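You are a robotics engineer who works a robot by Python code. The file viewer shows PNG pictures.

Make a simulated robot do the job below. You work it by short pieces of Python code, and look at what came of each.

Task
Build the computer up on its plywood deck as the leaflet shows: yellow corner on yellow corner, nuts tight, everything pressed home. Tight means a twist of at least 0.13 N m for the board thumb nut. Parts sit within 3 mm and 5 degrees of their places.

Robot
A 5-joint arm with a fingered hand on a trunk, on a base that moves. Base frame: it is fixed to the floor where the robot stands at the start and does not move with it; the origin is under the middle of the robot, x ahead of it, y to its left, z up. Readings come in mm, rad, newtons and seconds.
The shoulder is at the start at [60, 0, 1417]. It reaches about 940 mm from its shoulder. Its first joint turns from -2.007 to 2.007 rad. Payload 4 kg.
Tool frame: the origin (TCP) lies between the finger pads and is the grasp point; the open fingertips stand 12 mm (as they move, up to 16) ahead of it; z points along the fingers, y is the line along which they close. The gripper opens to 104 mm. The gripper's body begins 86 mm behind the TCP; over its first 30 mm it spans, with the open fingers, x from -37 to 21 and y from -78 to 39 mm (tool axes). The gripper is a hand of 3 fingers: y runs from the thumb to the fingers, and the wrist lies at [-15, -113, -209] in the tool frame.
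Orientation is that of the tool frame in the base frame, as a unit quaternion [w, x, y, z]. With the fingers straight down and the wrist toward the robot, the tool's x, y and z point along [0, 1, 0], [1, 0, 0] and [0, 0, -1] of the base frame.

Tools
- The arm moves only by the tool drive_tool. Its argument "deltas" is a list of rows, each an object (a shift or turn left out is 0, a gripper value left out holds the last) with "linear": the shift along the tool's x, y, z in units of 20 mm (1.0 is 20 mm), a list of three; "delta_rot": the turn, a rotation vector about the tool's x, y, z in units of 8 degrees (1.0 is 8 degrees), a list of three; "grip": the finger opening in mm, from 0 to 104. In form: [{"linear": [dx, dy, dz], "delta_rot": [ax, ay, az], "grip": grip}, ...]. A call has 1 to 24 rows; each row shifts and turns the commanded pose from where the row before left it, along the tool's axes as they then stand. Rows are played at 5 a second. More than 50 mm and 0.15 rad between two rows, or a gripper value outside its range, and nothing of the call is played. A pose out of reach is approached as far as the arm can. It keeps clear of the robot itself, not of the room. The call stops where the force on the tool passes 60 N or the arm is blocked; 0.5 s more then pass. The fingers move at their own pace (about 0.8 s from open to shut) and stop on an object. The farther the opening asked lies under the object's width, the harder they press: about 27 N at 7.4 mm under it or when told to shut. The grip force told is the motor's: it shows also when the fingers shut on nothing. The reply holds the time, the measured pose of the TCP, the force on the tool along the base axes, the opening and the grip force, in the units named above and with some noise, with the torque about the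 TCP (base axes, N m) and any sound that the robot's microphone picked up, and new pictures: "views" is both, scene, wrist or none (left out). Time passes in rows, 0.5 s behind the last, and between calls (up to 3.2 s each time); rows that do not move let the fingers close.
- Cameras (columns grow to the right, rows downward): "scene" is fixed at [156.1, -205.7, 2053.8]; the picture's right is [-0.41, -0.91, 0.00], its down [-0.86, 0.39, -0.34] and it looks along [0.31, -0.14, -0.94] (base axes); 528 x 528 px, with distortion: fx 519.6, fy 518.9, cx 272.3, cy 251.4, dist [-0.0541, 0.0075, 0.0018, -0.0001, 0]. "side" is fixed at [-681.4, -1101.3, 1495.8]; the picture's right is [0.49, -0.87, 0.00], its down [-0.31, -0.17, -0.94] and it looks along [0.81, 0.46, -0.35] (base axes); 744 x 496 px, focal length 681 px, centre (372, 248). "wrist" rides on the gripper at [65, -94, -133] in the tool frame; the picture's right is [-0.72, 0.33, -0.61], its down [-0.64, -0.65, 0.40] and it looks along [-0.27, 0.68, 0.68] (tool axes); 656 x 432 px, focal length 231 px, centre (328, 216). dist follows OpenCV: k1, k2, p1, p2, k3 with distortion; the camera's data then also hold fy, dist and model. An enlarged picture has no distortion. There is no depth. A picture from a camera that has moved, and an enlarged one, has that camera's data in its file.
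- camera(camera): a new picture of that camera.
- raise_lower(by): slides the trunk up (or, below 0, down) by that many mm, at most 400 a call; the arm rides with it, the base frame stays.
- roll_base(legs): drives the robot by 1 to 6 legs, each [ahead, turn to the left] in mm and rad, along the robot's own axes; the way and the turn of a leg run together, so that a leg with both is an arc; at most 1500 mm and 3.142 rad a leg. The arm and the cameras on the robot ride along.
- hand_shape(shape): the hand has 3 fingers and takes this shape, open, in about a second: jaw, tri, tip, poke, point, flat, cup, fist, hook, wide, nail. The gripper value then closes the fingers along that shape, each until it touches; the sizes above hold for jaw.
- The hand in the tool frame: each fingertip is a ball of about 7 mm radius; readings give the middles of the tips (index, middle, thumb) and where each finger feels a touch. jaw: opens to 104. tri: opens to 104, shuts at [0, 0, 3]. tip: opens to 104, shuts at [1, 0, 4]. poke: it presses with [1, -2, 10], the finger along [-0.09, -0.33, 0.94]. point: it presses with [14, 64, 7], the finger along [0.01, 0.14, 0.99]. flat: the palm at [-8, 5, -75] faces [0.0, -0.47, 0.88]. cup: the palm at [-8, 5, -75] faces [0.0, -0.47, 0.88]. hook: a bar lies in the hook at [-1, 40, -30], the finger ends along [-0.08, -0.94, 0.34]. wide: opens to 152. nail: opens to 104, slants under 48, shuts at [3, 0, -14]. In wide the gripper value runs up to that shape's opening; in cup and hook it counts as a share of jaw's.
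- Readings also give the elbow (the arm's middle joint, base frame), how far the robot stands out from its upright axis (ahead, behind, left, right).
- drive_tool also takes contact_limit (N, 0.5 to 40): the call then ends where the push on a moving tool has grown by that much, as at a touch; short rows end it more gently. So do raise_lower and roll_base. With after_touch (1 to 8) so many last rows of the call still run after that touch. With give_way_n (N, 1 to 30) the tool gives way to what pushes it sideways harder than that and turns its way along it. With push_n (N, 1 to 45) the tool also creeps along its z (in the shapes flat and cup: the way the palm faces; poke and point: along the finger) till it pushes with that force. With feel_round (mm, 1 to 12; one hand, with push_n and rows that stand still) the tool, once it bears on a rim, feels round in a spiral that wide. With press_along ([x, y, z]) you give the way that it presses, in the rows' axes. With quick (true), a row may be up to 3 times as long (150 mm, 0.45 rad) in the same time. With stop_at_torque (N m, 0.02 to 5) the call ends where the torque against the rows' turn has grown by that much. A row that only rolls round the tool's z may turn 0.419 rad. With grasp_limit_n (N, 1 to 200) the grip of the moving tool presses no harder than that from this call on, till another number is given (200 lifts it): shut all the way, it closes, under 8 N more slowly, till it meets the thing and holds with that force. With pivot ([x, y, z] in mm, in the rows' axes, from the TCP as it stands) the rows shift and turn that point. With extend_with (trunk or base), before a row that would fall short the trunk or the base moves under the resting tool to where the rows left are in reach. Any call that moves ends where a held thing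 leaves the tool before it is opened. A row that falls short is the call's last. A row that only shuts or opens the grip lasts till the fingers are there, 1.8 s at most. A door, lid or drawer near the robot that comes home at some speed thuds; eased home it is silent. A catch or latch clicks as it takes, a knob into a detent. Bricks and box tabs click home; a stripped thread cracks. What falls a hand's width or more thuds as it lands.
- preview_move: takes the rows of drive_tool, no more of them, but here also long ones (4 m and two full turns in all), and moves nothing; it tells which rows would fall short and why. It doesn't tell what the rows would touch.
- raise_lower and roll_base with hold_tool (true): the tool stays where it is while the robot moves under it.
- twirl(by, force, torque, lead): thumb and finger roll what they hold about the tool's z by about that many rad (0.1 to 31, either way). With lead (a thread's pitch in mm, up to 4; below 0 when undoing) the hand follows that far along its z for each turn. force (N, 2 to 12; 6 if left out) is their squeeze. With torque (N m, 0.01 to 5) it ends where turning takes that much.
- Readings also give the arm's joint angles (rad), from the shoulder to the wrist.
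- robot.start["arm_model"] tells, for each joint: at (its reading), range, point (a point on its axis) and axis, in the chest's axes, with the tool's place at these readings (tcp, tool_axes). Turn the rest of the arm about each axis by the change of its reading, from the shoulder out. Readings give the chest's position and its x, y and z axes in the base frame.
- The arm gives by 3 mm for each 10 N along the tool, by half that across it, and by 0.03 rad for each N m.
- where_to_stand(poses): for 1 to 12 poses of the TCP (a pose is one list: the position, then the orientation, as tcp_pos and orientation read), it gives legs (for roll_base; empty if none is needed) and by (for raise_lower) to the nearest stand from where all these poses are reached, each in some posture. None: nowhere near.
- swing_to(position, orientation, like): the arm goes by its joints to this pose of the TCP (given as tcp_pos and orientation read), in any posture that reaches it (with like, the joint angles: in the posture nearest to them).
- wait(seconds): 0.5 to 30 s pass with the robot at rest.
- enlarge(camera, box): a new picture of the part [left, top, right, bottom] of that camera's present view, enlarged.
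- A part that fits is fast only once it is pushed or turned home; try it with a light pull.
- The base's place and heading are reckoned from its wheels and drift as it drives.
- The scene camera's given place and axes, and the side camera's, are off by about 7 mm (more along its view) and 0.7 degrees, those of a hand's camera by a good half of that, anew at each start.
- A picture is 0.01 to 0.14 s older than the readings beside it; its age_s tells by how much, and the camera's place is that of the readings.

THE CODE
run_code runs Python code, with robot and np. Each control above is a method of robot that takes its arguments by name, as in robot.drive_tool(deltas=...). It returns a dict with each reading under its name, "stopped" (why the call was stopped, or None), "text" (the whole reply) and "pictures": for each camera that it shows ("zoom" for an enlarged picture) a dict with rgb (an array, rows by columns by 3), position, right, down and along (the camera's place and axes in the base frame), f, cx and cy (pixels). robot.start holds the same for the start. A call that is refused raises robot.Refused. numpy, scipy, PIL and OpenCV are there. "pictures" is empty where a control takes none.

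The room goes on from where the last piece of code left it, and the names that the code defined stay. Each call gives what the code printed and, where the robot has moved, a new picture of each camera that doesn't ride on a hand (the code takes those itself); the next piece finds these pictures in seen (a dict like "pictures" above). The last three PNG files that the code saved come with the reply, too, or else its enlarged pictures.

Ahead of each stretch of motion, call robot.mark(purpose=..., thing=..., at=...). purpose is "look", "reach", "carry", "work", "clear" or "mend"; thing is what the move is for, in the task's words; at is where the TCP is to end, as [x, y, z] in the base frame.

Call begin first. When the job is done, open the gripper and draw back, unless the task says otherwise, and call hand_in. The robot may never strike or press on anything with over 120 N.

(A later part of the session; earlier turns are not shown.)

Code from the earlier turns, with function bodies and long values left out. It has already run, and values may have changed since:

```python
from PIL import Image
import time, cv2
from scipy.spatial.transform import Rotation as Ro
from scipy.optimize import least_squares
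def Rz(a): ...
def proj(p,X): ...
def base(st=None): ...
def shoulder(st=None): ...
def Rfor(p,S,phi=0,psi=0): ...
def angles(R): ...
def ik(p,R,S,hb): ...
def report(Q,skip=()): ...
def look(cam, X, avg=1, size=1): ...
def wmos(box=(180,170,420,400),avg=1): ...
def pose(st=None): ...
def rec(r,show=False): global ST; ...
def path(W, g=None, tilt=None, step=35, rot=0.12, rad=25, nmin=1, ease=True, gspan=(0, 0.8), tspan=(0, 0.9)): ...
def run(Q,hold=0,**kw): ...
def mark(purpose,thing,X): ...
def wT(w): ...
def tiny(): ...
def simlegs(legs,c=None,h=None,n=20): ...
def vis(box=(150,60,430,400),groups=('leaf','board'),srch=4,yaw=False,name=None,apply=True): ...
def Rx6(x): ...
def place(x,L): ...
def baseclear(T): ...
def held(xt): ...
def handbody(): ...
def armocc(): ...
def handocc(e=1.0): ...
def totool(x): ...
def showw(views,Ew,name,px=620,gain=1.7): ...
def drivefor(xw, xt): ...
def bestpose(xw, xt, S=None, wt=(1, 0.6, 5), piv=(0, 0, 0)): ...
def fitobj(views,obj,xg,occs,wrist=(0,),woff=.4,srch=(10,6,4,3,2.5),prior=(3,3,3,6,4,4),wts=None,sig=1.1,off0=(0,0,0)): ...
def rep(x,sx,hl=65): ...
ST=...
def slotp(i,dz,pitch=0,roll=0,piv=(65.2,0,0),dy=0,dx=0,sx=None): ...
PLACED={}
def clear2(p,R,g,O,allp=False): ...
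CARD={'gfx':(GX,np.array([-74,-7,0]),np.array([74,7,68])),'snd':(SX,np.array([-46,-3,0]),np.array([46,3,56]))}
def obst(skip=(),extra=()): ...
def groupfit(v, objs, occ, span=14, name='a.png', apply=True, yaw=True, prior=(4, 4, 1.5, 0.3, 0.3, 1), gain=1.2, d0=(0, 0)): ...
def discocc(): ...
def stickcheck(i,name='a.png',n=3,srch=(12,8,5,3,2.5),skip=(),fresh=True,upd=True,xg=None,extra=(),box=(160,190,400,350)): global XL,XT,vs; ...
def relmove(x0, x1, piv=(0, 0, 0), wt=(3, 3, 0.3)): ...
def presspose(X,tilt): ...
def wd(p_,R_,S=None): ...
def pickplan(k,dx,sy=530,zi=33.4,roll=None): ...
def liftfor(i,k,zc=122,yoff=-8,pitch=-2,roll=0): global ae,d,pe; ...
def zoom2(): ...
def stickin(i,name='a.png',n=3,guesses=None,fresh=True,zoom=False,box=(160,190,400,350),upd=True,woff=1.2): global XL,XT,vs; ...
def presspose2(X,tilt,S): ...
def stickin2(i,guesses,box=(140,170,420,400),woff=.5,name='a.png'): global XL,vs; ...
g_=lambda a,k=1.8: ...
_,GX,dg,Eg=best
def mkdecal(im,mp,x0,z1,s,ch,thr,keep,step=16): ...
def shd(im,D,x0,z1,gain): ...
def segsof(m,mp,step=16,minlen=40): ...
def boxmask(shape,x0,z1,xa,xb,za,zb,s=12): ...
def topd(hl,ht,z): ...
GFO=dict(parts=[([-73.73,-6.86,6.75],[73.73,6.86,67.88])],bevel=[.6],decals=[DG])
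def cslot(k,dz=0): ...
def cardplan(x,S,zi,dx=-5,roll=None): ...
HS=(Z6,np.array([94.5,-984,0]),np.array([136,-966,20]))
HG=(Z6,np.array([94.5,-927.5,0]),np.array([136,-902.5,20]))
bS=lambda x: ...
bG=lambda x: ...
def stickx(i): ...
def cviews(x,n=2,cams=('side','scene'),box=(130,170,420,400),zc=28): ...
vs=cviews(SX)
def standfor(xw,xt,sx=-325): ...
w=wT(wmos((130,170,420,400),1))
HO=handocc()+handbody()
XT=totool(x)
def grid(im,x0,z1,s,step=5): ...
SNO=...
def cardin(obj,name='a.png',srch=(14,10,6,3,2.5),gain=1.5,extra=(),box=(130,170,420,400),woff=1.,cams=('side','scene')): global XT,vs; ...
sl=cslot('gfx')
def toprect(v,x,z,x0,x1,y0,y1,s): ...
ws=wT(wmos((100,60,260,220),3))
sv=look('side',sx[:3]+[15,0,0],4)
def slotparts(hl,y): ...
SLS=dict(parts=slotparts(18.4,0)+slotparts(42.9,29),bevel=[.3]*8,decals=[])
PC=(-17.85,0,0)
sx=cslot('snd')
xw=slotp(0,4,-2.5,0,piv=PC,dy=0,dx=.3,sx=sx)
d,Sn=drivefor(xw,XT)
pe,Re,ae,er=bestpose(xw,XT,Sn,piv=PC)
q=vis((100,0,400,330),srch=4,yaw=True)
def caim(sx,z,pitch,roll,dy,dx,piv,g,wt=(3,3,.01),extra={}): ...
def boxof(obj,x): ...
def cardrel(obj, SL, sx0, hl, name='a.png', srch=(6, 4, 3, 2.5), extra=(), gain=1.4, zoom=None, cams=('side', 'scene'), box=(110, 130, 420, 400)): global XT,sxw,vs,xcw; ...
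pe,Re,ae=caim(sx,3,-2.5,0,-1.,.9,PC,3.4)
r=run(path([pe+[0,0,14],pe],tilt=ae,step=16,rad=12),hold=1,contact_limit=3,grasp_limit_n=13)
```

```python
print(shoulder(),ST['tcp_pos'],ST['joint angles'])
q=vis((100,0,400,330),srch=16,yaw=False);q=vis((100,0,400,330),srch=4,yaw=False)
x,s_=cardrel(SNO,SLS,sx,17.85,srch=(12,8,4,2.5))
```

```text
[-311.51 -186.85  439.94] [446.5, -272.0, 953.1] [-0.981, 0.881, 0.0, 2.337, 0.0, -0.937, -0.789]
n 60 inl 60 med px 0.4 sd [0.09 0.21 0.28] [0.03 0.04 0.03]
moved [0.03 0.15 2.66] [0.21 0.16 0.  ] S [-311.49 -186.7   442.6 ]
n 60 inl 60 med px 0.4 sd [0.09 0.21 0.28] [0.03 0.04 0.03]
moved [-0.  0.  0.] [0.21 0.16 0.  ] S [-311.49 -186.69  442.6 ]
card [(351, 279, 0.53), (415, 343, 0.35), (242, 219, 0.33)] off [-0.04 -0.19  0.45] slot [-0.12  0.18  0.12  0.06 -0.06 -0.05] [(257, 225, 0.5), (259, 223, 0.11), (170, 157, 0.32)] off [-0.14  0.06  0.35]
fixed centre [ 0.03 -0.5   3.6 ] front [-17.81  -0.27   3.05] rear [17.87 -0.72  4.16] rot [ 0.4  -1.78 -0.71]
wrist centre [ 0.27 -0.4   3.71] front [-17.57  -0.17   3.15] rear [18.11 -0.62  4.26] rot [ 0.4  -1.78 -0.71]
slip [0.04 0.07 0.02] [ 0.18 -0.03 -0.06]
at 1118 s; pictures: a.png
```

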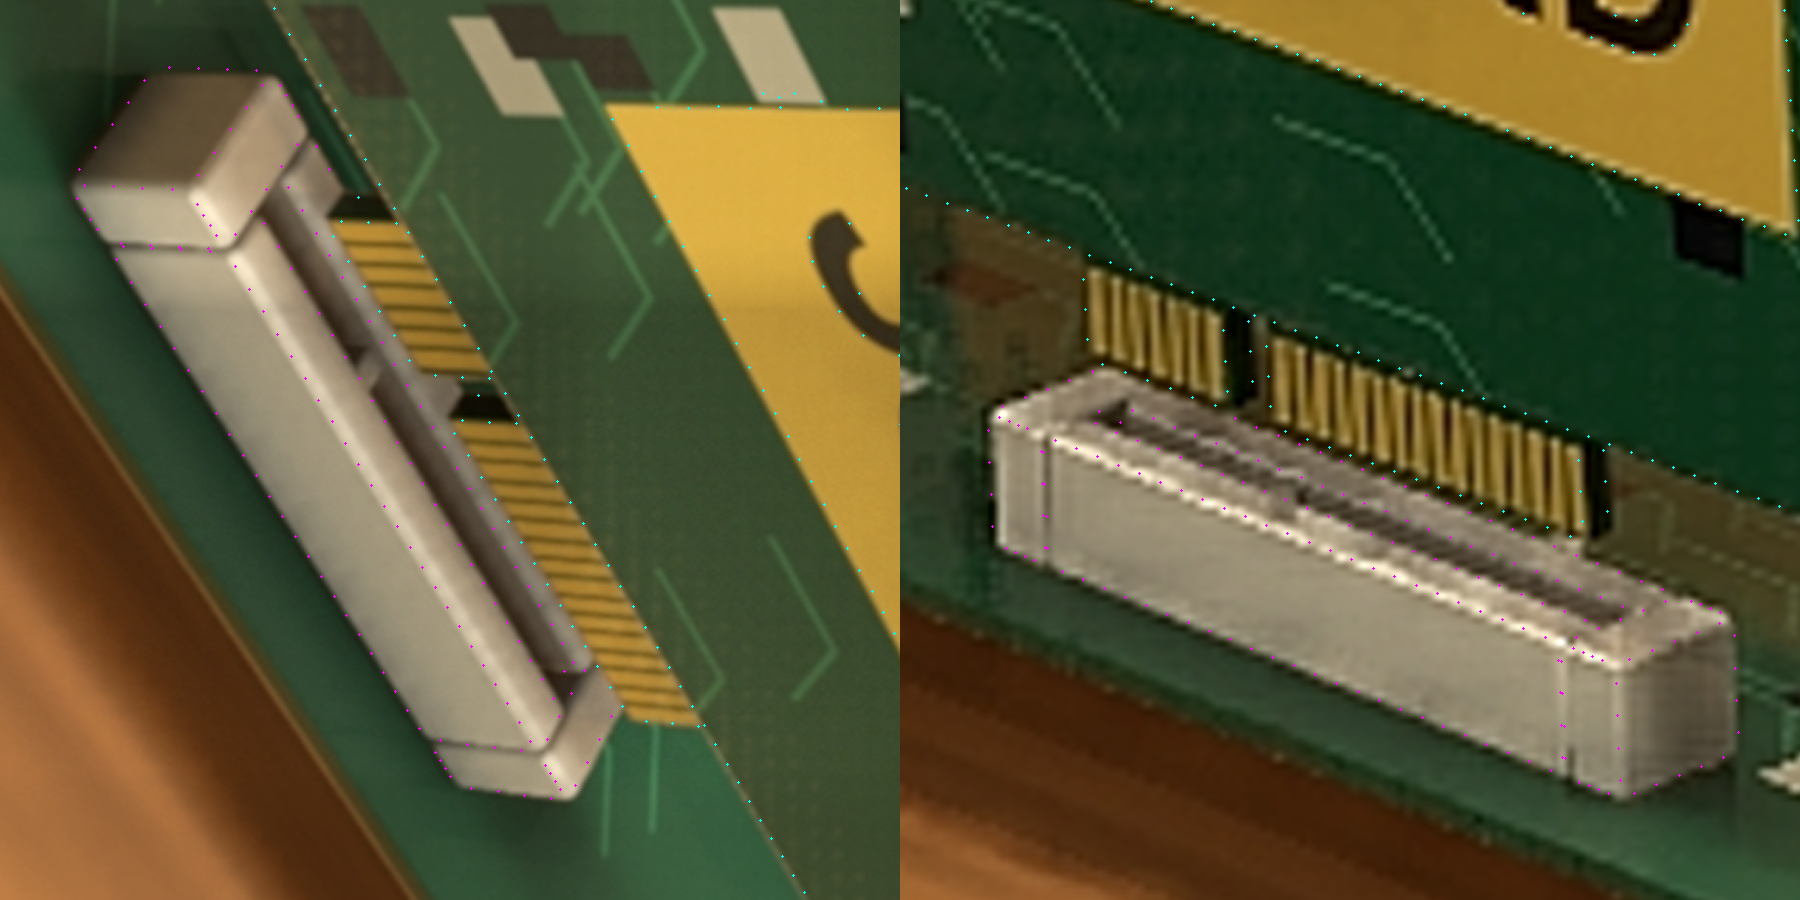

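```python
def steps(sx,L,g=None):
    p_,R_=pose();S=shoulder();a=angles(R_)[1:];d0=Rfor(p_,S,*a).T@R_;Q=[];c=np.zeros(3)
    for i,v in enumerate(L):
        c=c+Rx6(sx)@np.array(v,float);Q.append((p_+c,Rfor(p_+c,S,*a)@d0,None if g is None else g[i]))
    return Q
mark('work','sound card',pose()[0]-[0,0,9.7])
r=run(steps(sx,[[0,.1,-2.4],[0,.3,-1.],[0,.35,-.7],[0,.35,-.6]]),hold=2,grasp_limit_n=13);print(r['stopped'])
q=vis((100,0,400,330),srch=16,yaw=False);q=vis((100,0,400,330),srch=4,yaw=False)
x,s_=cardrel(SNO,SLS,sx,17.85,srch=(12,8,4,2.5))
```

```text
T [  49.57 -457.32   89.22] ypp [ -0.54 -32.58  -1.97] F [-0.67 -0.45  2.2 ] gap 2.7 gf 13.1 mean force: [-0.29, 0.11, 2.42] touch: [[5.2, 3.1, 3.1], [-11.7, 3.3, 3.4], [-0.6, -3.5, 2.8]] stops so far: 1
None
n 56 inl 56 med px 0.44 sd [0.09 0.2  0.27] [0.03 0.04 0.03]
moved [0.18 0.25 0.07] [0.2  0.11 0.04] S [-311.42 -186.36  442.67]
n 56 inl 56 med px 0.44 sd [0.1  0.21 0.27] [0.03 0.04 0.03]
moved [ 0.01  0.01 -0.  ] [0.2  0.11 0.04] S [-311.41 -186.34  442.67]
card [(331, 271, 0.58), (411, 335, 0.36), (242, 211, 0.39)] off [-0.1  -0.17  0.47] slot [-0.11  0.21  0.11  0.03 -0.04  0.  ] [(224, 192, 0.41), (224, 195, 0.1), (171, 156, 0.31)] off [-0.19  0.05  0.38]
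fixed centre [-0.08 -0.04  0.3 ] front [-17.93  -0.01  -0.08] rear [17.77 -0.07  0.67] rot [-0.16 -1.2  -0.1 ]
wrist centre [0.13 0.06 0.38] front [-17.71   0.09   0.01] rear [17.98  0.03  0.75] rot [-0.16 -1.2  -0.1 ]
slip [-0.57  0.44  0.4 ] [0.02 0.91 0.64]
at 1119 s; pictures: scene, side, a.png
```

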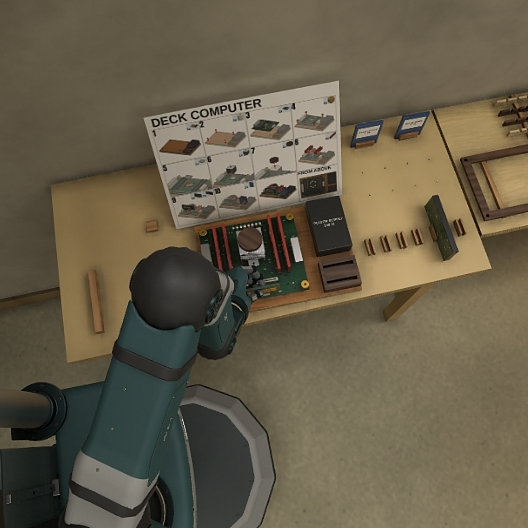

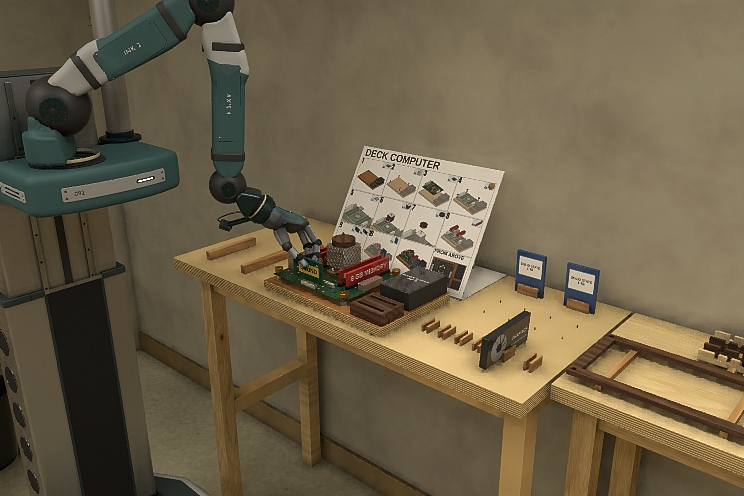

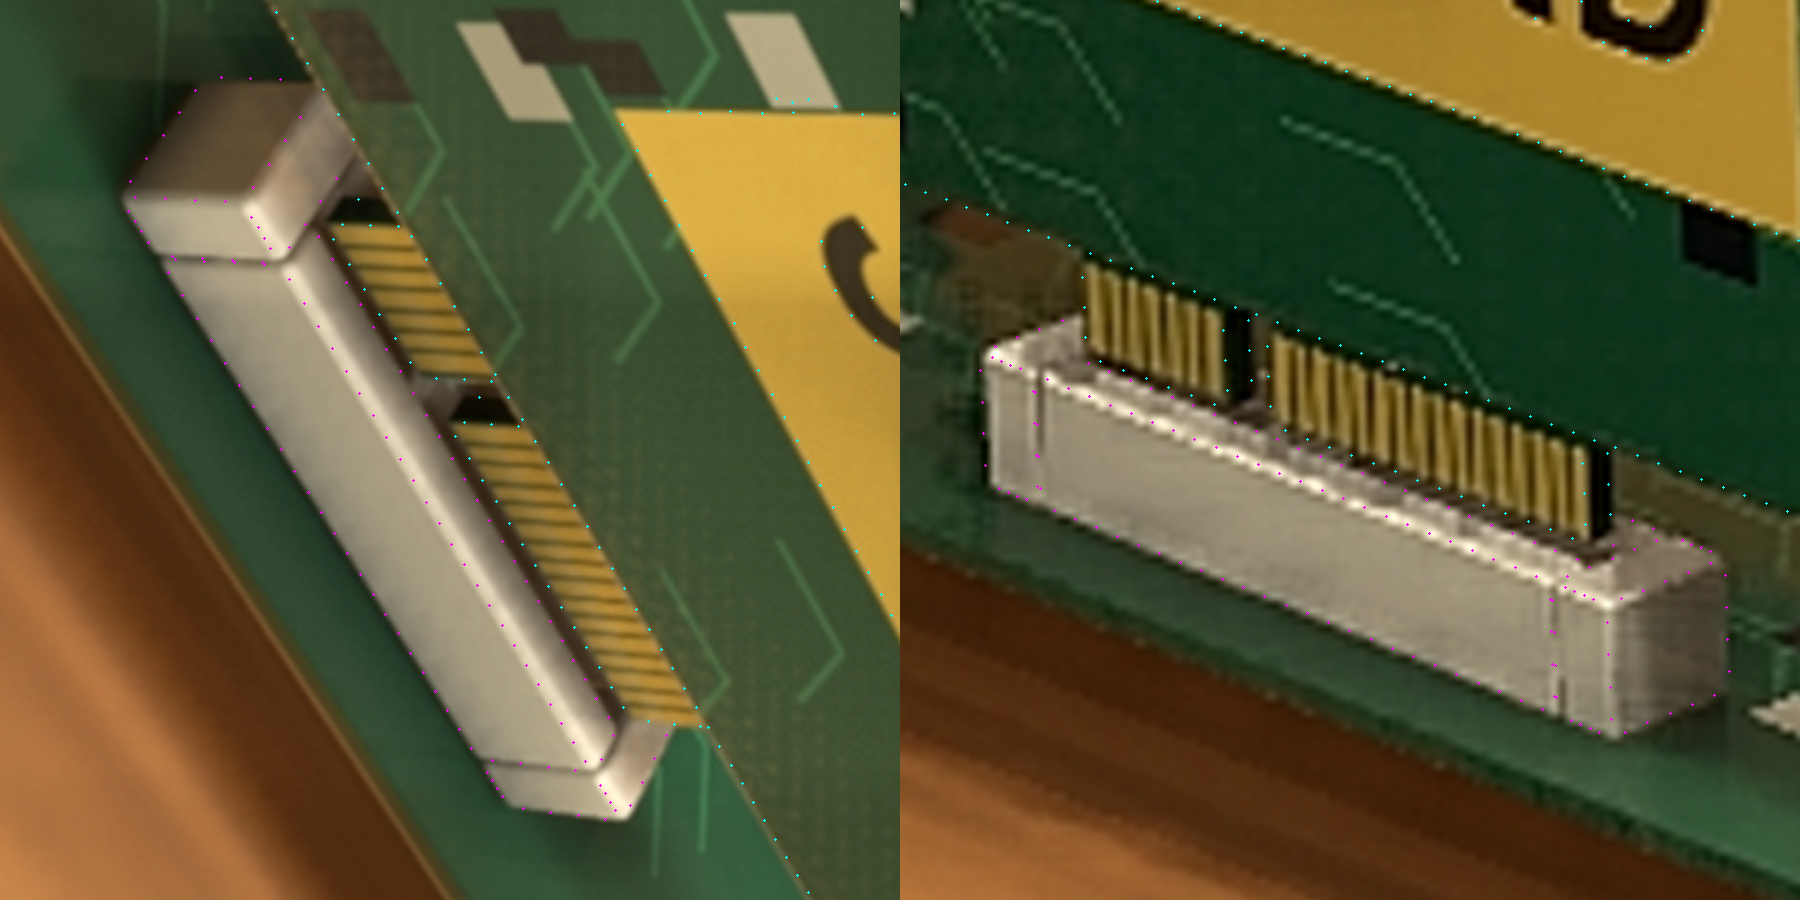

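```python
def cchk(obj,SL,sx,hl,**kw):
    vis((100,0,400,330),srch=16,yaw=False);return cardrel(obj,SL,sx,hl,srch=(12,8,4,2.5),**kw)
r=run(steps(sx,[[-.15,-.2,-1.7]]*3),hold=2,grasp_limit_n=13);print(r['stopped'],[l for l in r['text'].split('\n') if 'heard' in l])
x,s_=cchk(SNO,SLS,sx,17.85)
```

```text
T [  49.94 -457.19   86.33] ypp [ -0.54 -32.68  -2.11] F [-0.53  0.46 10.1 ] gap 3.0 gf 13.2 mean force: [0.11, -0.63, 10.15] touch: [[5.0, 2.5, 2.7], [-10.6, 3.3, 3.1], [-0.7, -2.6, 3.5]] stops so far: 1
None []
n 51 inl 51 med px 0.42 sd [0.09 0.18 0.26] [0.04 0.04 0.03]
moved [-0.61  0.21  0.18] [0.18 0.09 0.03] S [-312.43 -185.85  442.95]
card [(308, 246, 0.58), (389, 317, 0.32), (235, 221, 0.32)] off [-0.11 -0.32  0.42] slot [-0.01  0.22  0.05  0.02 -0.01 -0.  ] [(223, 176, 0.49), (227, 188, 0.28), (161, 134, 0.32)] off [-0.27 -0.03  0.37]
fixed centre [-0.3  -0.13 -1.35] front [-18.15  -0.11  -1.57] rear [17.55 -0.14 -1.13] rot [ 0.41 -0.7  -0.05]
wrist centre [-0.01  0.04 -1.31] front [-17.86   0.05  -1.53] rear [17.84  0.02 -1.09] rot [ 0.41 -0.7  -0.05]
slip [0.31 0.08 1.01] [0.8  0.13 0.05]
at 1120 s; pictures: scene, side, a.png
```

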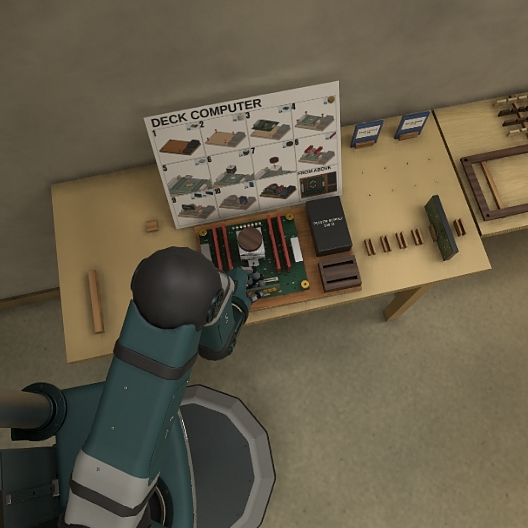

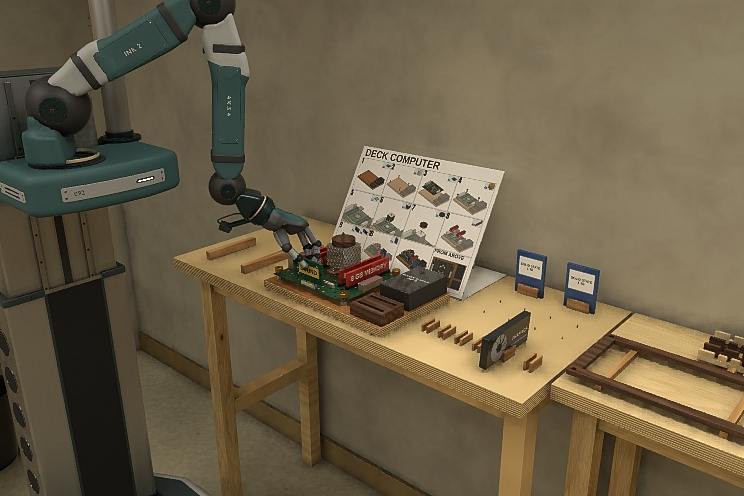

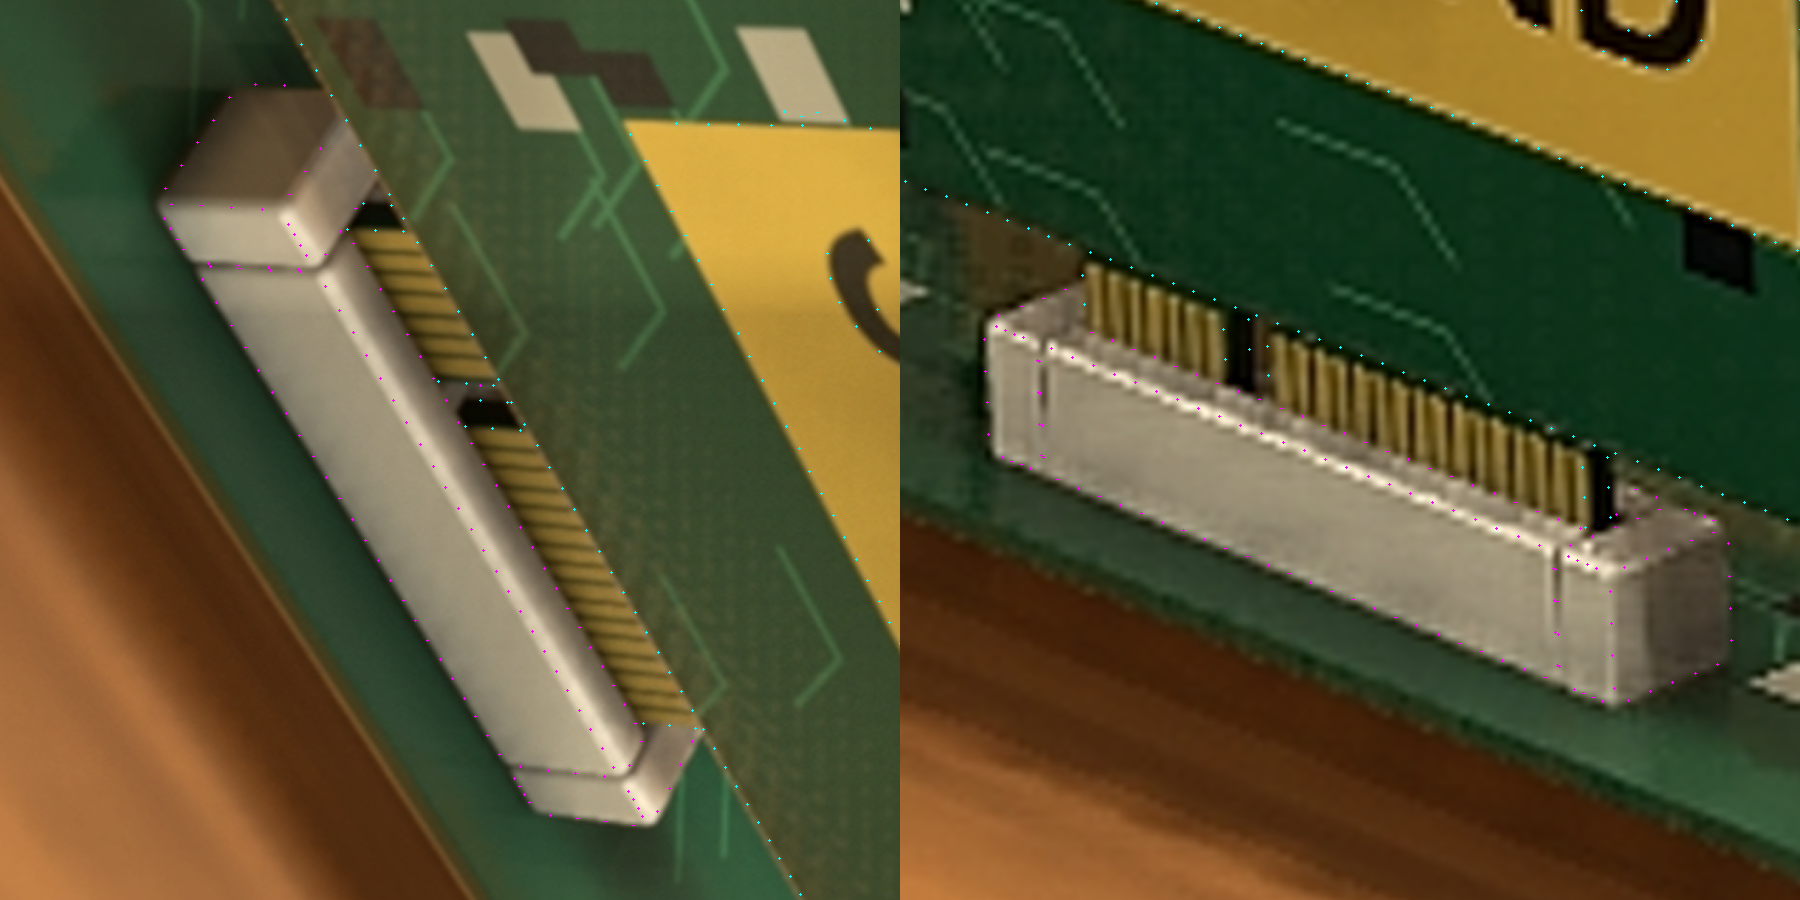

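```python
r=run(steps(sx,[[-.1,-.12,-1.7]]*6,g=[0]*6),hold=2,grasp_limit_n=19,contact_limit=17);print(r['stopped'],[l for l in r['text'].split('\n') if 'heard' in l])
x,s_=cchk(SNO,SLS,sx,17.85)
```

```text
T [  48.78 -457.7    80.24] ypp [ -0.51 -33.04  -2.41] F [ 1.8   1.43 19.3 ] gap 1.8 gf 18.8 mean force: [1.23, 0.05, 19.07] touch: [[8.6, 3.1, 3.8], [-12.1, 4.2, 2.6], [-1.3, -2.0, 2.9]] heard: snap stops so far: 1
None ['heard: snap']
n 47 inl 47 med px 0.43 sd [0.11 0.19 0.27] [0.04 0.04 0.03]
moved [ 0.16  0.68 -0.15] [ 0.34  0.04 -0.04] S [-314.14 -183.69  442.89]
card [(331, 261, 0.55), (375, 344, 0.31), (213, 189, 0.46)] off [-0.35 -0.07  0.4 ] slot [ 0.01  0.26  0.17 -0.02 -0.04 -0.03] [(173, 146, 0.49), (201, 152, 0.29), (151, 144, 0.32)] off [-0.17 -0.24 -0.  ]
fixed centre [-0.44 -0.3  -6.53] front [-18.29  -0.41  -6.6 ] rear [17.41 -0.2  -6.45] rot [-0.06 -0.24  0.34]
wrist centre [-0.61 -0.49 -6.12] front [-18.46  -0.6   -6.2 ] rear [17.24 -0.39 -6.05] rot [-0.06 -0.24  0.34]
slip [-0.23  0.77  1.34] [0.04 1.25 0.36]
at 1122 s; pictures: scene, side, a.png
```

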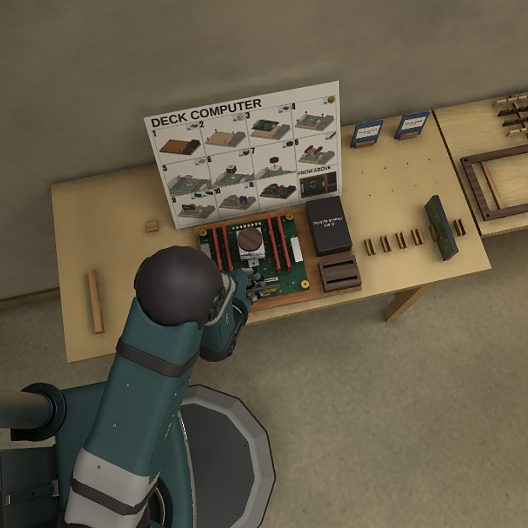

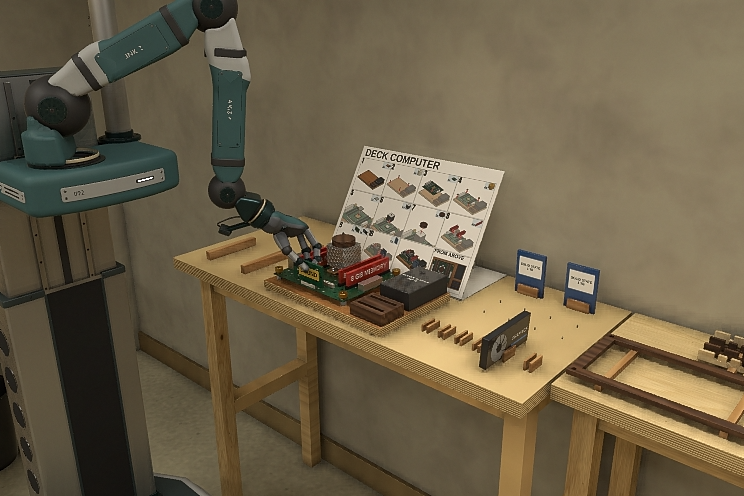

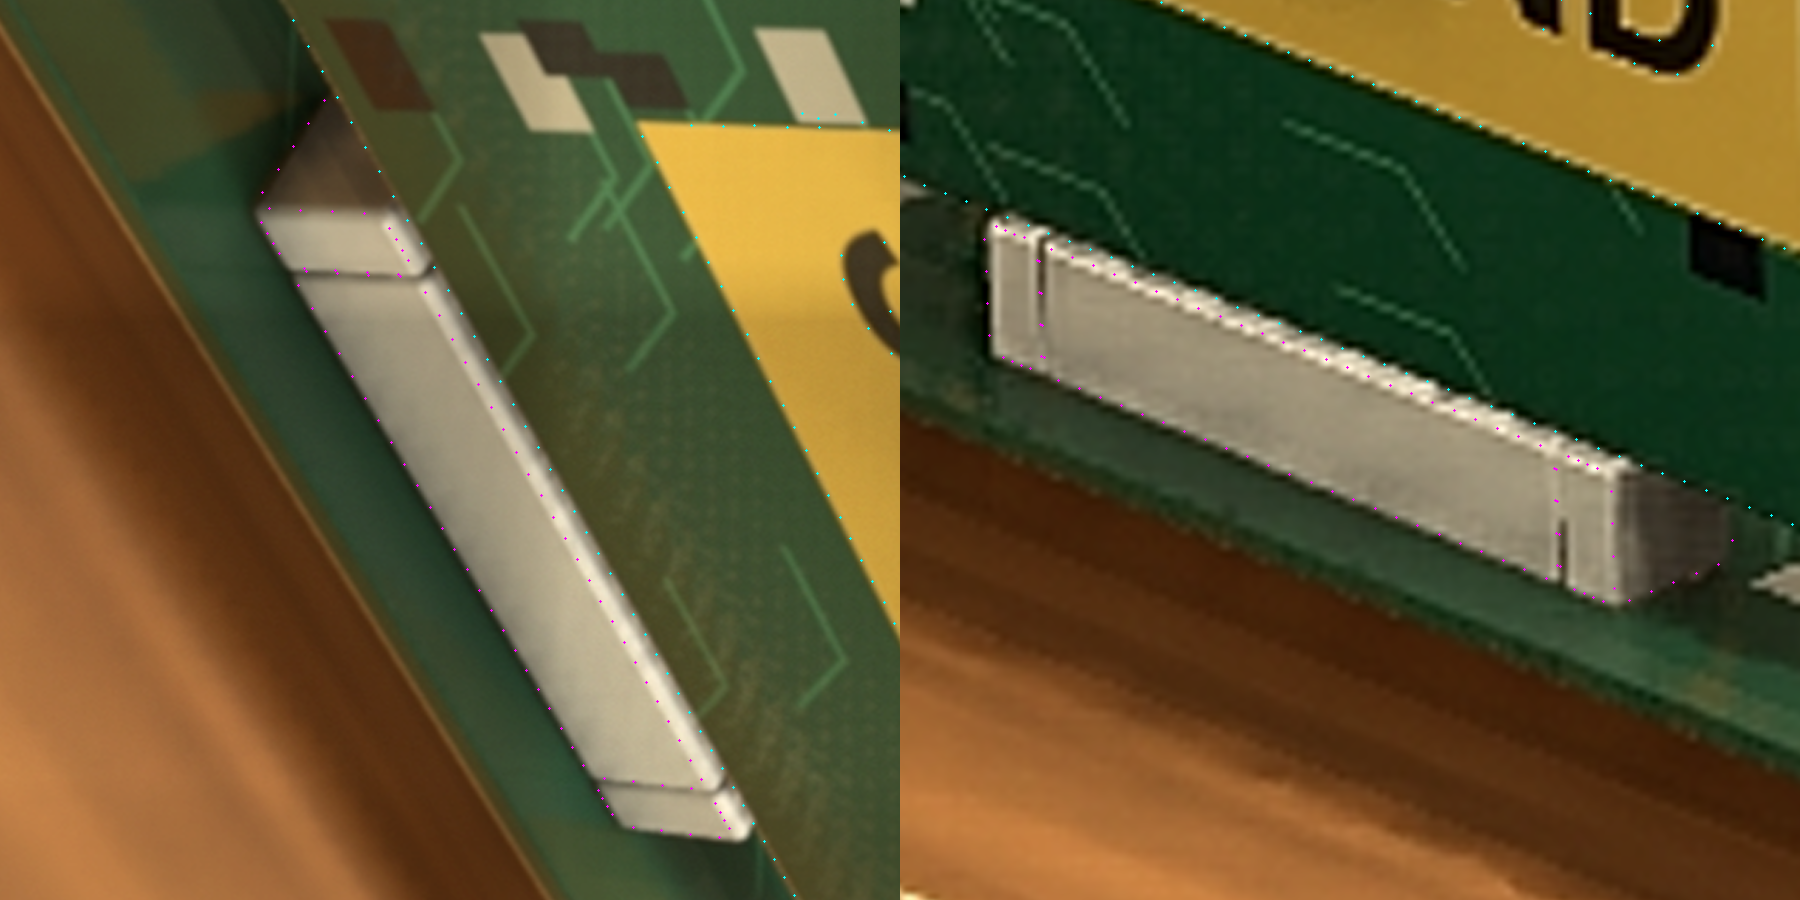

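```python
PLACED['snd']=([-86.75-2.9,-46,7],[-86.75+2.9,46,7-6.3+56])
print(obst()['snd'])
for zi in (50,53,55):
  for S in ([-250,-1420,441.5],[-240,-1480,441.5]):
    S=np.array(S);p,R,a=cardplan(GX,S,zi,dx=-4.6);xt=((GX[:3]-p)@R,R.T@Rx6(GX));xw=cslot('gfx',-7.5);Sn=standfor(xw,xt,-315);pe,Re,ae,er=bestpose(xw,xt,Sn)
    print(zi,S[:2],np.degrees(a).round(1),ik(p,R,S,np.radians(-42))[0],((p+np.array([[6,0,4],[-11,0,4],[0,0,3.]])@R.T-GX[:3])@Rx6(GX))[:,2].round(1),Sn[:2].round(),[clear2(pe,Re,g,obst(('gfx','board')),True)[:2] for g in (10.5,16)])
tiny()
```

```text
(array([0., 0., 0., 0., 0., 0.]), array([  69. , -979.3,    0. ]), array([ 161., -972.,   56.]))
50 [ -250. -1420.] [-33.7  -3.5] [-1.7   1.1   1.74 -0.6  -0.79] [50.1 59.6 54.3] [-315. -132.] [[('disc', (3.2, 11)), ('hs', (10.9, 38))], [('disc', (1.7, 11)), ('hs', (9.6, 38))]]
50 [ -240. -1480.] [-29.3  -3.5] [-1.76  1.16  1.54 -0.41 -0.71] [50.1 58.4 53.9] [-315. -173.] [[('disc', (2.9, 11)), ('hs', (10.8, 38))], [('disc', (1.4, 11)), ('hs', (9.4, 38))]]
53 [ -250. -1420.] [-33.7  -3.5] [-1.7   1.1   1.75 -0.6  -0.79] [53.1 62.6 57.3] [-315. -132.] [[('disc', (4.5, 11)), ('hs', (13.1, 38))], [('disc', (3.2, 11)), ('hs', (11.4, 10))]]
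53 [ -240. -1480.] [-29.3  -3.5] [-1.76  1.15  1.55 -0.41 -0.71] [53.1 61.4 56.9] [-315. -173.] [[('disc', (4.3, 11)), ('hs', (13.0, 38))], [('disc', (2.9, 11)), ('hs', (11.2, 10))]]
55 [ -250. -1420.] [-33.7  -3.5] [-1.7   1.09  1.75 -0.59 -0.79] [55.1 64.6 59.3] [-315. -132.] [[('disc', (5.7, 11)), ('hs', (14.4, 10))], [('disc', (4.4, 11)), ('hs', (12.7, 10))]]
55 [ -240. -1480.] [-29.3  -3.5] [-1.76  1.14  1.55 -0.41 -0.71] [55.1 63.4 58.9] [-315. -172.] [[('disc', (5.4, 11)), ('hs', (14.2, 10))], [('disc', (4.2, 11)), ('hs', (12.5, 10))]]
at 1122 s; pictures: t.png
```

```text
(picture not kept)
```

```python
CARD['snd']=(cslot('snd',-6.3),np.array([-46,-2.9,0]),np.array([46,2.9,56]))
for zi in (53,55):
    S=np.array([-240,-1480,441.5]);p,R,a=cardplan(GX,S,zi,dx=-4.6);xt=((GX[:3]-p)@R,R.T@Rx6(GX));xw=cslot('gfx',-7.5);Sn=standfor(xw,xt,-315);pe,Re,ae,er=bestpose(xw,xt,Sn)
    print(zi,[clear2(pe,Re,g,obst(('gfx','board')),True)[:2] for g in (10.5,13.5,16)])
p,R=pose();S=shoulder();hb=base()[1];pt=S+Rz(hb)@np.array([560*np.cos(1.735),560*np.sin(1.735),0]);pt[2]=168
Q0=steps(sx,[[.2,.2,3.5],[.2,.2,3.5],[0,0,1],[0,0,6]],g=[None,None,22,22])
ST0=dict(ST)
def frompose(p0,R0,fn):
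    # plans a path as if the tool stood at p0,R0
    global pose
    old=pose;pose=lambda:(p0,R0)
    try: return fn()
    finally: pose=old
Q1=frompose(Q0[-1][0],Q0[-1][1],lambda:path([p+[0,0,50],p+[15,25,88],pt],tilt=np.radians([-29,-3]),step=38,rad=35,tspan=(.3,.9)))
Q=Q0+Q1;report(Q1,('snd',));print(min(clear2(q[0],q[1],22,obst())[1] for q in Q[3:]),pt)
pG,RG,aG=cardplan(GX,np.array([-240,-1480,441.5]),54,dx=-4.6)
mark('clear','sound card',pt);r=run(Q,grasp_limit_n=13);print(r['stopped'],[l for l in r['text'].split('\n') if 'heard' in l])
vs=[look('side',sx[:3]+[0,0,25],2),look('scene',sx[:3]+[0,0,25],2)];sb=[(sx,np.array([-23,-3.85,-7]),np.array([23,3.85,0]))]
x,off,inf,Ew=fitobj(vs,SNO,cslot('snd',-6.3),[sb,sb+armocc()],wrist=(),srch=(6,4,3,2.5));print(*rep(x,sx,17.85),inf);showw(vs,Ew,'a.png',px=660,gain=1.4)
```

```text
53 [[('snd', (3.8, 41)), ('disc', (4.3, 11))], [('snd', (2.4, 41)), ('disc', (3.5, 11))], [('snd', (1.3, 41)), ('disc', (2.9, 11))]]
55 [[('snd', (4.6, 41)), ('disc', (5.4, 11))], [('snd', (3.3, 14)), ('disc', (4.7, 11))], [('snd', (2.0, 14)), ('disc', (4.2, 11))]]
Traceback (most recent call last):
  File "code456", line 12, in frompose
    try: return fn()
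                ~~^^
  File "code456", line 14, in <lambda>
    Q1=frompose(Q0[-1][0],Q0[-1][1],lambda:path([p+[0,0,50],p+[15,25,88],pt],tilt=np.radians([-29,-3]),step=38,rad=35,tspan=(.3,.9)))
                                           ~~~~^^^^^^^^^^^^^^^^^^^^^^^^^^^^^^^^^^^^^^^^^^^^^^^^^^^^^^^^^^^^^^^^^^^^^^^^^^^^^^^^^^^^^
  File "code21", line 28, in path
    p0,R0=pose();S=shoulder();a0=angles(R0)[1:];a1=a0 if tilt is None else np.array(tilt,float);g0=ST['finger_gap']
                   ~~~~~~~~^^
  File "code15", line 15, in shoulder
    p,R=pose(st);W=p+R@WR;a=R@AX;a[2]=0
        ~~~~^^^^
TypeError: frompose.<locals>.<lambda>() takes 0 positional arguments but 1 was given
at 1122 s; pictures: none, as the robot has not moved
```

```python
def frompose(p0,R0,fn):
    global pose,shoulder
    old=(pose,shoulder);S_=shoulder();pose=lambda *a:(p0,R0);shoulder=lambda *a:S_
    try: return fn()
    finally: pose,shoulder=old
Q1=frompose(Q0[-1][0],Q0[-1][1],lambda:path([p+[0,0,50],p+[15,25,88],pt],tilt=np.radians([-29,-3]),step=38,rad=35,tspan=(.3,.9)))
Q=Q0+Q1;report(Q1,('snd',));cl=min(clear2(q[0],q[1],22,obst())[1] for q in Q[3:]);print(cl,pt,[np.round(q[0]).tolist() for q in Q[:9]])
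assert cl[0]>2
mark('clear','sound card',pt);r=run(Q,grasp_limit_n=13);print(r['stopped'],[l for l in r['text'].split('\n') if 'heard' in l])
vs=[look('side',sx[:3]+[0,0,25],2),look('scene',sx[:3]+[0,0,25],2)];sb=[(sx,np.array([-23,-3.85,-7]),np.array([23,3.85,0]))]
x,off,inf,Ew=fitobj(vs,SNO,cslot('snd',-6.3),[sb,sb+armocc()],wrist=(),srch=(6,4,3,2.5));print(*rep(x,sx,17.85),inf);showw(vs,Ew,'a.png',px=660,gain=1.4)
```

```text
rows 14 clear (43.2, 'disc', 11, 0) | q (array([-1.76,  0.62,  2.07, -0.91, -0.79]), array([-0.98,  0.82,  2.44, -0.49, -0.71]), 419)
(7.7, 0) [ 240.23 -104.55  168.  ] [[49.0, -457.0, 84.0], [49.0, -457.0, 87.0], [49.0, -457.0, 88.0], [49.0, -457.0, 94.0], [49.0, -457.0, 114.0], [55.0, -446.0, 147.0], [70.0, -421.0, 166.0], [87.0, -390.0, 168.0], [104.0, -358.0, 168.0]]
T [ 238.5  -102.74  161.22] ypp [ 40.69 -28.75  -2.94] F [0.19 0.11 0.9 ] gap 20.9 gf 0.1 stops so far: 1
None []
centre [-0.74 -0.19 -6.44] front [-18.59  -0.19  -6.47] rear [17.11 -0.19 -6.4 ] rot [-0.03 -0.12 -0.01] ([(530, 499, 0.3), (476, 458, 0.3)], array([0.1 , 0.11, 0.07, 0.25, 0.24, 0.18]))
at 1127 s; pictures: scene, side, a.png
```

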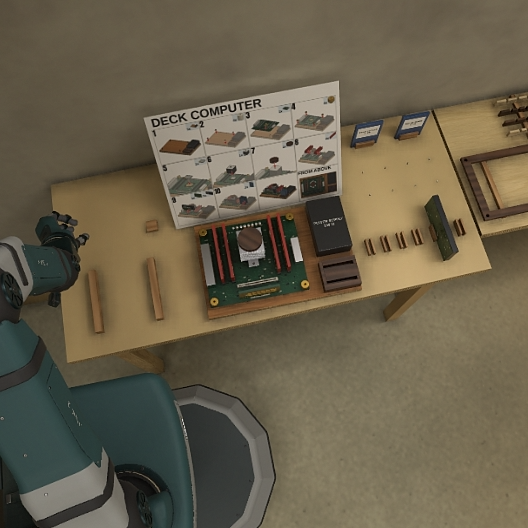

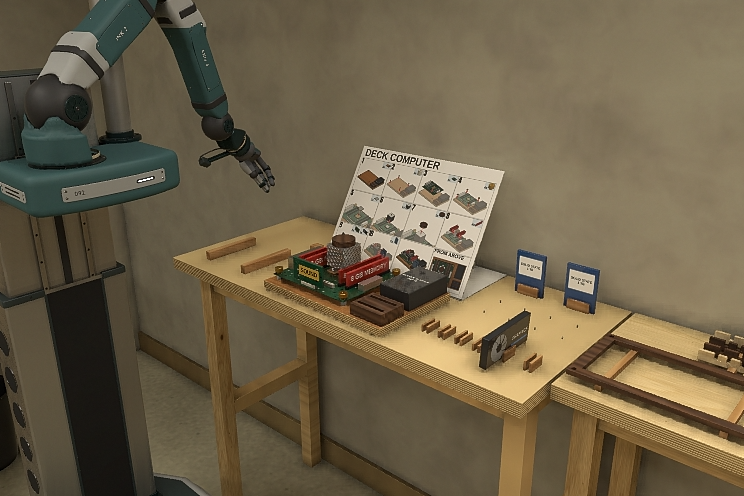

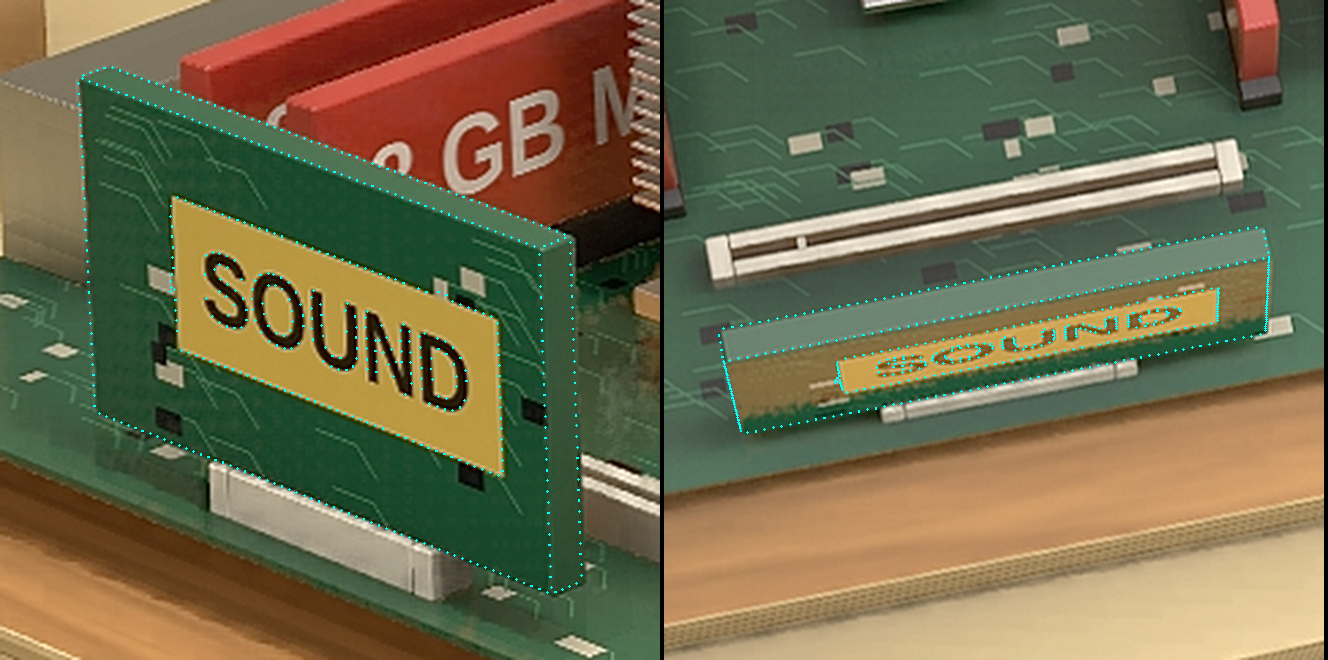

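```python
c0,h0=base();dh=np.radians(-42)-h0;goal=np.array([-240,-1480])-60*np.array([np.cos(np.radians(-42)),np.sin(np.radians(-42))])
sol=least_squares(lambda x:simlegs([[x[0],0],[x[1],dh]])[-1,:2]-goal,[1100,120]).x
LG=[[round(float(sol[0]),1),0],[round(float(sol[1]),1),round(float(dh),4)]];print(c0,np.degrees(h0),LG,baseclear(simlegs(LG)))
mark('reach','graphics card',pG)
r=rec(robot.roll_base(legs=LG));print(r['stopped'],base(),shoulder())
w=wT(wmos((100,60,480,432),1));HO=handocc()+handbody()
groupfit(w,[(GFO,GX,[HG,HS])],HO,span=30,apply=False,prior=(6,6,3,.5,.5,2))
```

```text
[-310.93 -126.69  443.89] -91.2950178846161 [[1190.1, 0], [138.5, 0.8604]] {'legL': 65, 'legR': 62, 'bin': 575, 'wall': 418}
Traceback (most recent call last):
  File "code458", line 4, in <module>
    mark('reach','graphics card',pG)
                                 ^^
NameError: name 'pG' is not defined
at 1127 s; pictures: none, as the robot has not moved
```

```python
pG,RG,aG=cardplan(GX,np.array([-240,-1480,441.5]),54,dx=-4.6)
mark('reach','graphics card',pG)
r=rec(robot.roll_base(legs=LG));print(r['stopped'],base(),shoulder())
w=wT(wmos((100,60,480,432),1));HO=handocc()+handbody()
groupfit(w,[(GFO,GX,[HG,HS])],HO,span=30,apply=False,prior=(6,6,3,.5,.5,2))
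```

```text
T [  53.69 -991.4   159.71] ypp [ 90.38 -28.61  -2.88] F [-0.18 -0.31 -0.3 ] gap 20.9 gf 0.1 stops so far: 1
None (array([ -286.06, -1427.91,   442.99]), np.float64(-0.7267893902575991)) [ -241.28 -1467.74   442.99]
seen shift [ 2.08 13.78  0.31] turn [-0.09 -0.18  0.88] n 641 486 0.61 tcp moves [ -2.97 -13.04  -0.25]
at 1135 s; pictures: scene, side, a.png
```

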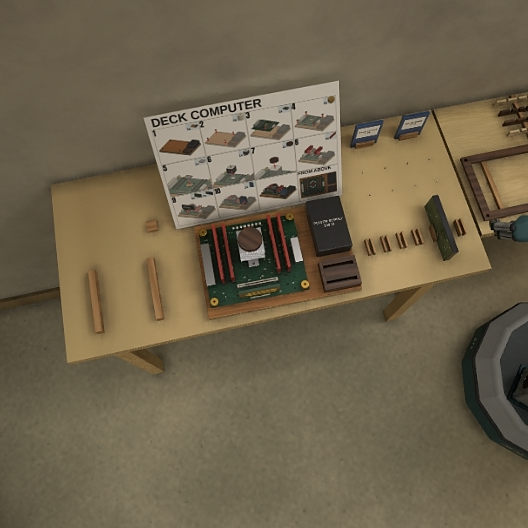

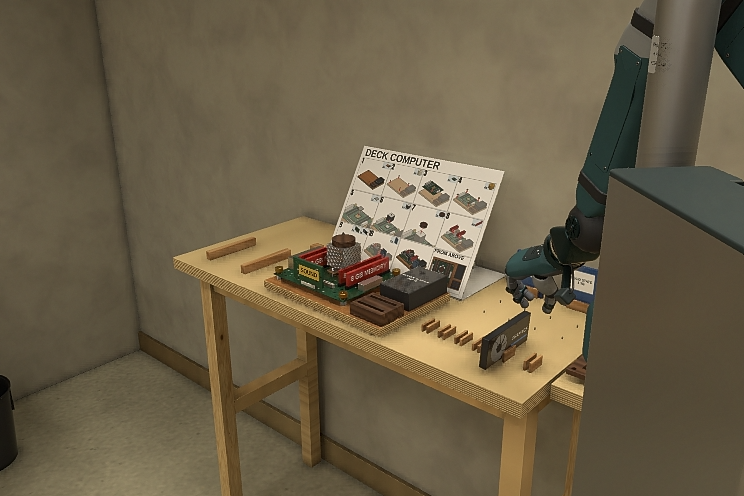

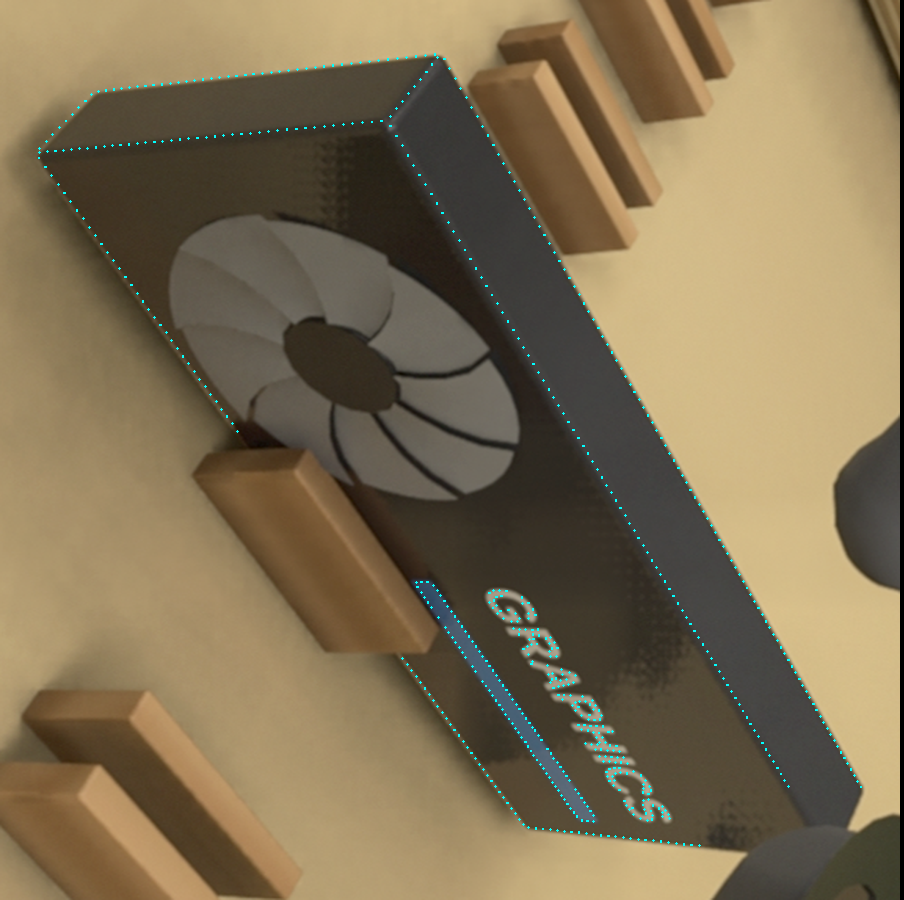

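```python
vs=[look(c,GX[:3]+[0,0,30],3) for c in ('side','scene')]
x,off,inf,Ew=fitobj(vs,GFO,GX,[[HG,HS],[HG,HS]],wrist=(),srch=(6,4,3,2.5));print(x[:3],x[3:]*.573,inf)
groupfit(w,[(GFO,GX,[HG,HS])],HO,span=30,name=None,prior=(6,6,3,.5,.5,2))
S=shoulder();pG,RG,aG=cardplan(GX,S,54,dx=-4.8,roll=2.6);print(pG,np.degrees(aG),ik(pG,RG,S,base()[1]),clear2(pG,RG,25,obst(('gfx',)),True))
up=Rx6(GX)[:,2];ph=pG+up*29
Q=path([ph+[-8,-10,28],ph],g=26,tilt=aG,step=26,rad=30);report(Q)
mark('reach','graphics card',pG);r=run(Q,hold=1)
w=wT(wmos((100,100,460,432),1));HO=handocc()+handbody()
groupfit(w,[(GFO,GX,[HG,HS])],HO,span=6,apply=False)
```

```text
[ 114.7  -914.29    0.31] [3.55 0.17 0.  ] ([(570, 480, 0.43), (403, 392, 0.36)], array([0.09, 0.1 , 0.06, 0.19, 0.12, 0.08]))
seen shift [ 2.08 13.78  0.31] turn [-0.09 -0.18  0.88] n 641 486 0.61 tcp moves [ -2.97 -13.04  -0.25]
T [   50.72 -1004.43   159.46] [ 89.5  -28.61  -2.88] S [ -251.55 -1476.18   442.75]
[ 113.75 -917.07   60.58] [-29.89  -2.6 ] (array([-1.75,  1.15,  1.53, -0.39, -0.73]), array([  -78.55, -1200.48,   545.53]), np.float64(552.9347946448548)) [('table', (47.5, 0)), ('psu', (170.2, 11)), ('bay', (177.6, 11))]
rows 7 clear (11.3, 'gfx', 0, 6) | q (array([-1.76,  0.77,  1.58, -0.48, -0.73]), array([-1.75,  1.08,  2.01, -0.36, -0.7 ]), 542)
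T [ 114.54 -917.94   90.16] ypp [ 89.98 -29.89  -2.5 ] F [0.28 0.42 0.2 ] gap 24.3 gf 0.1 stops so far: 1
seen shift [0.41 1.19 1.42] turn [-0.11 -0.18  0.12] n 592 406 0.48 tcp moves [-0.14 -1.36 -1.43]
at 1137 s; pictures: scene, side, a.png
```

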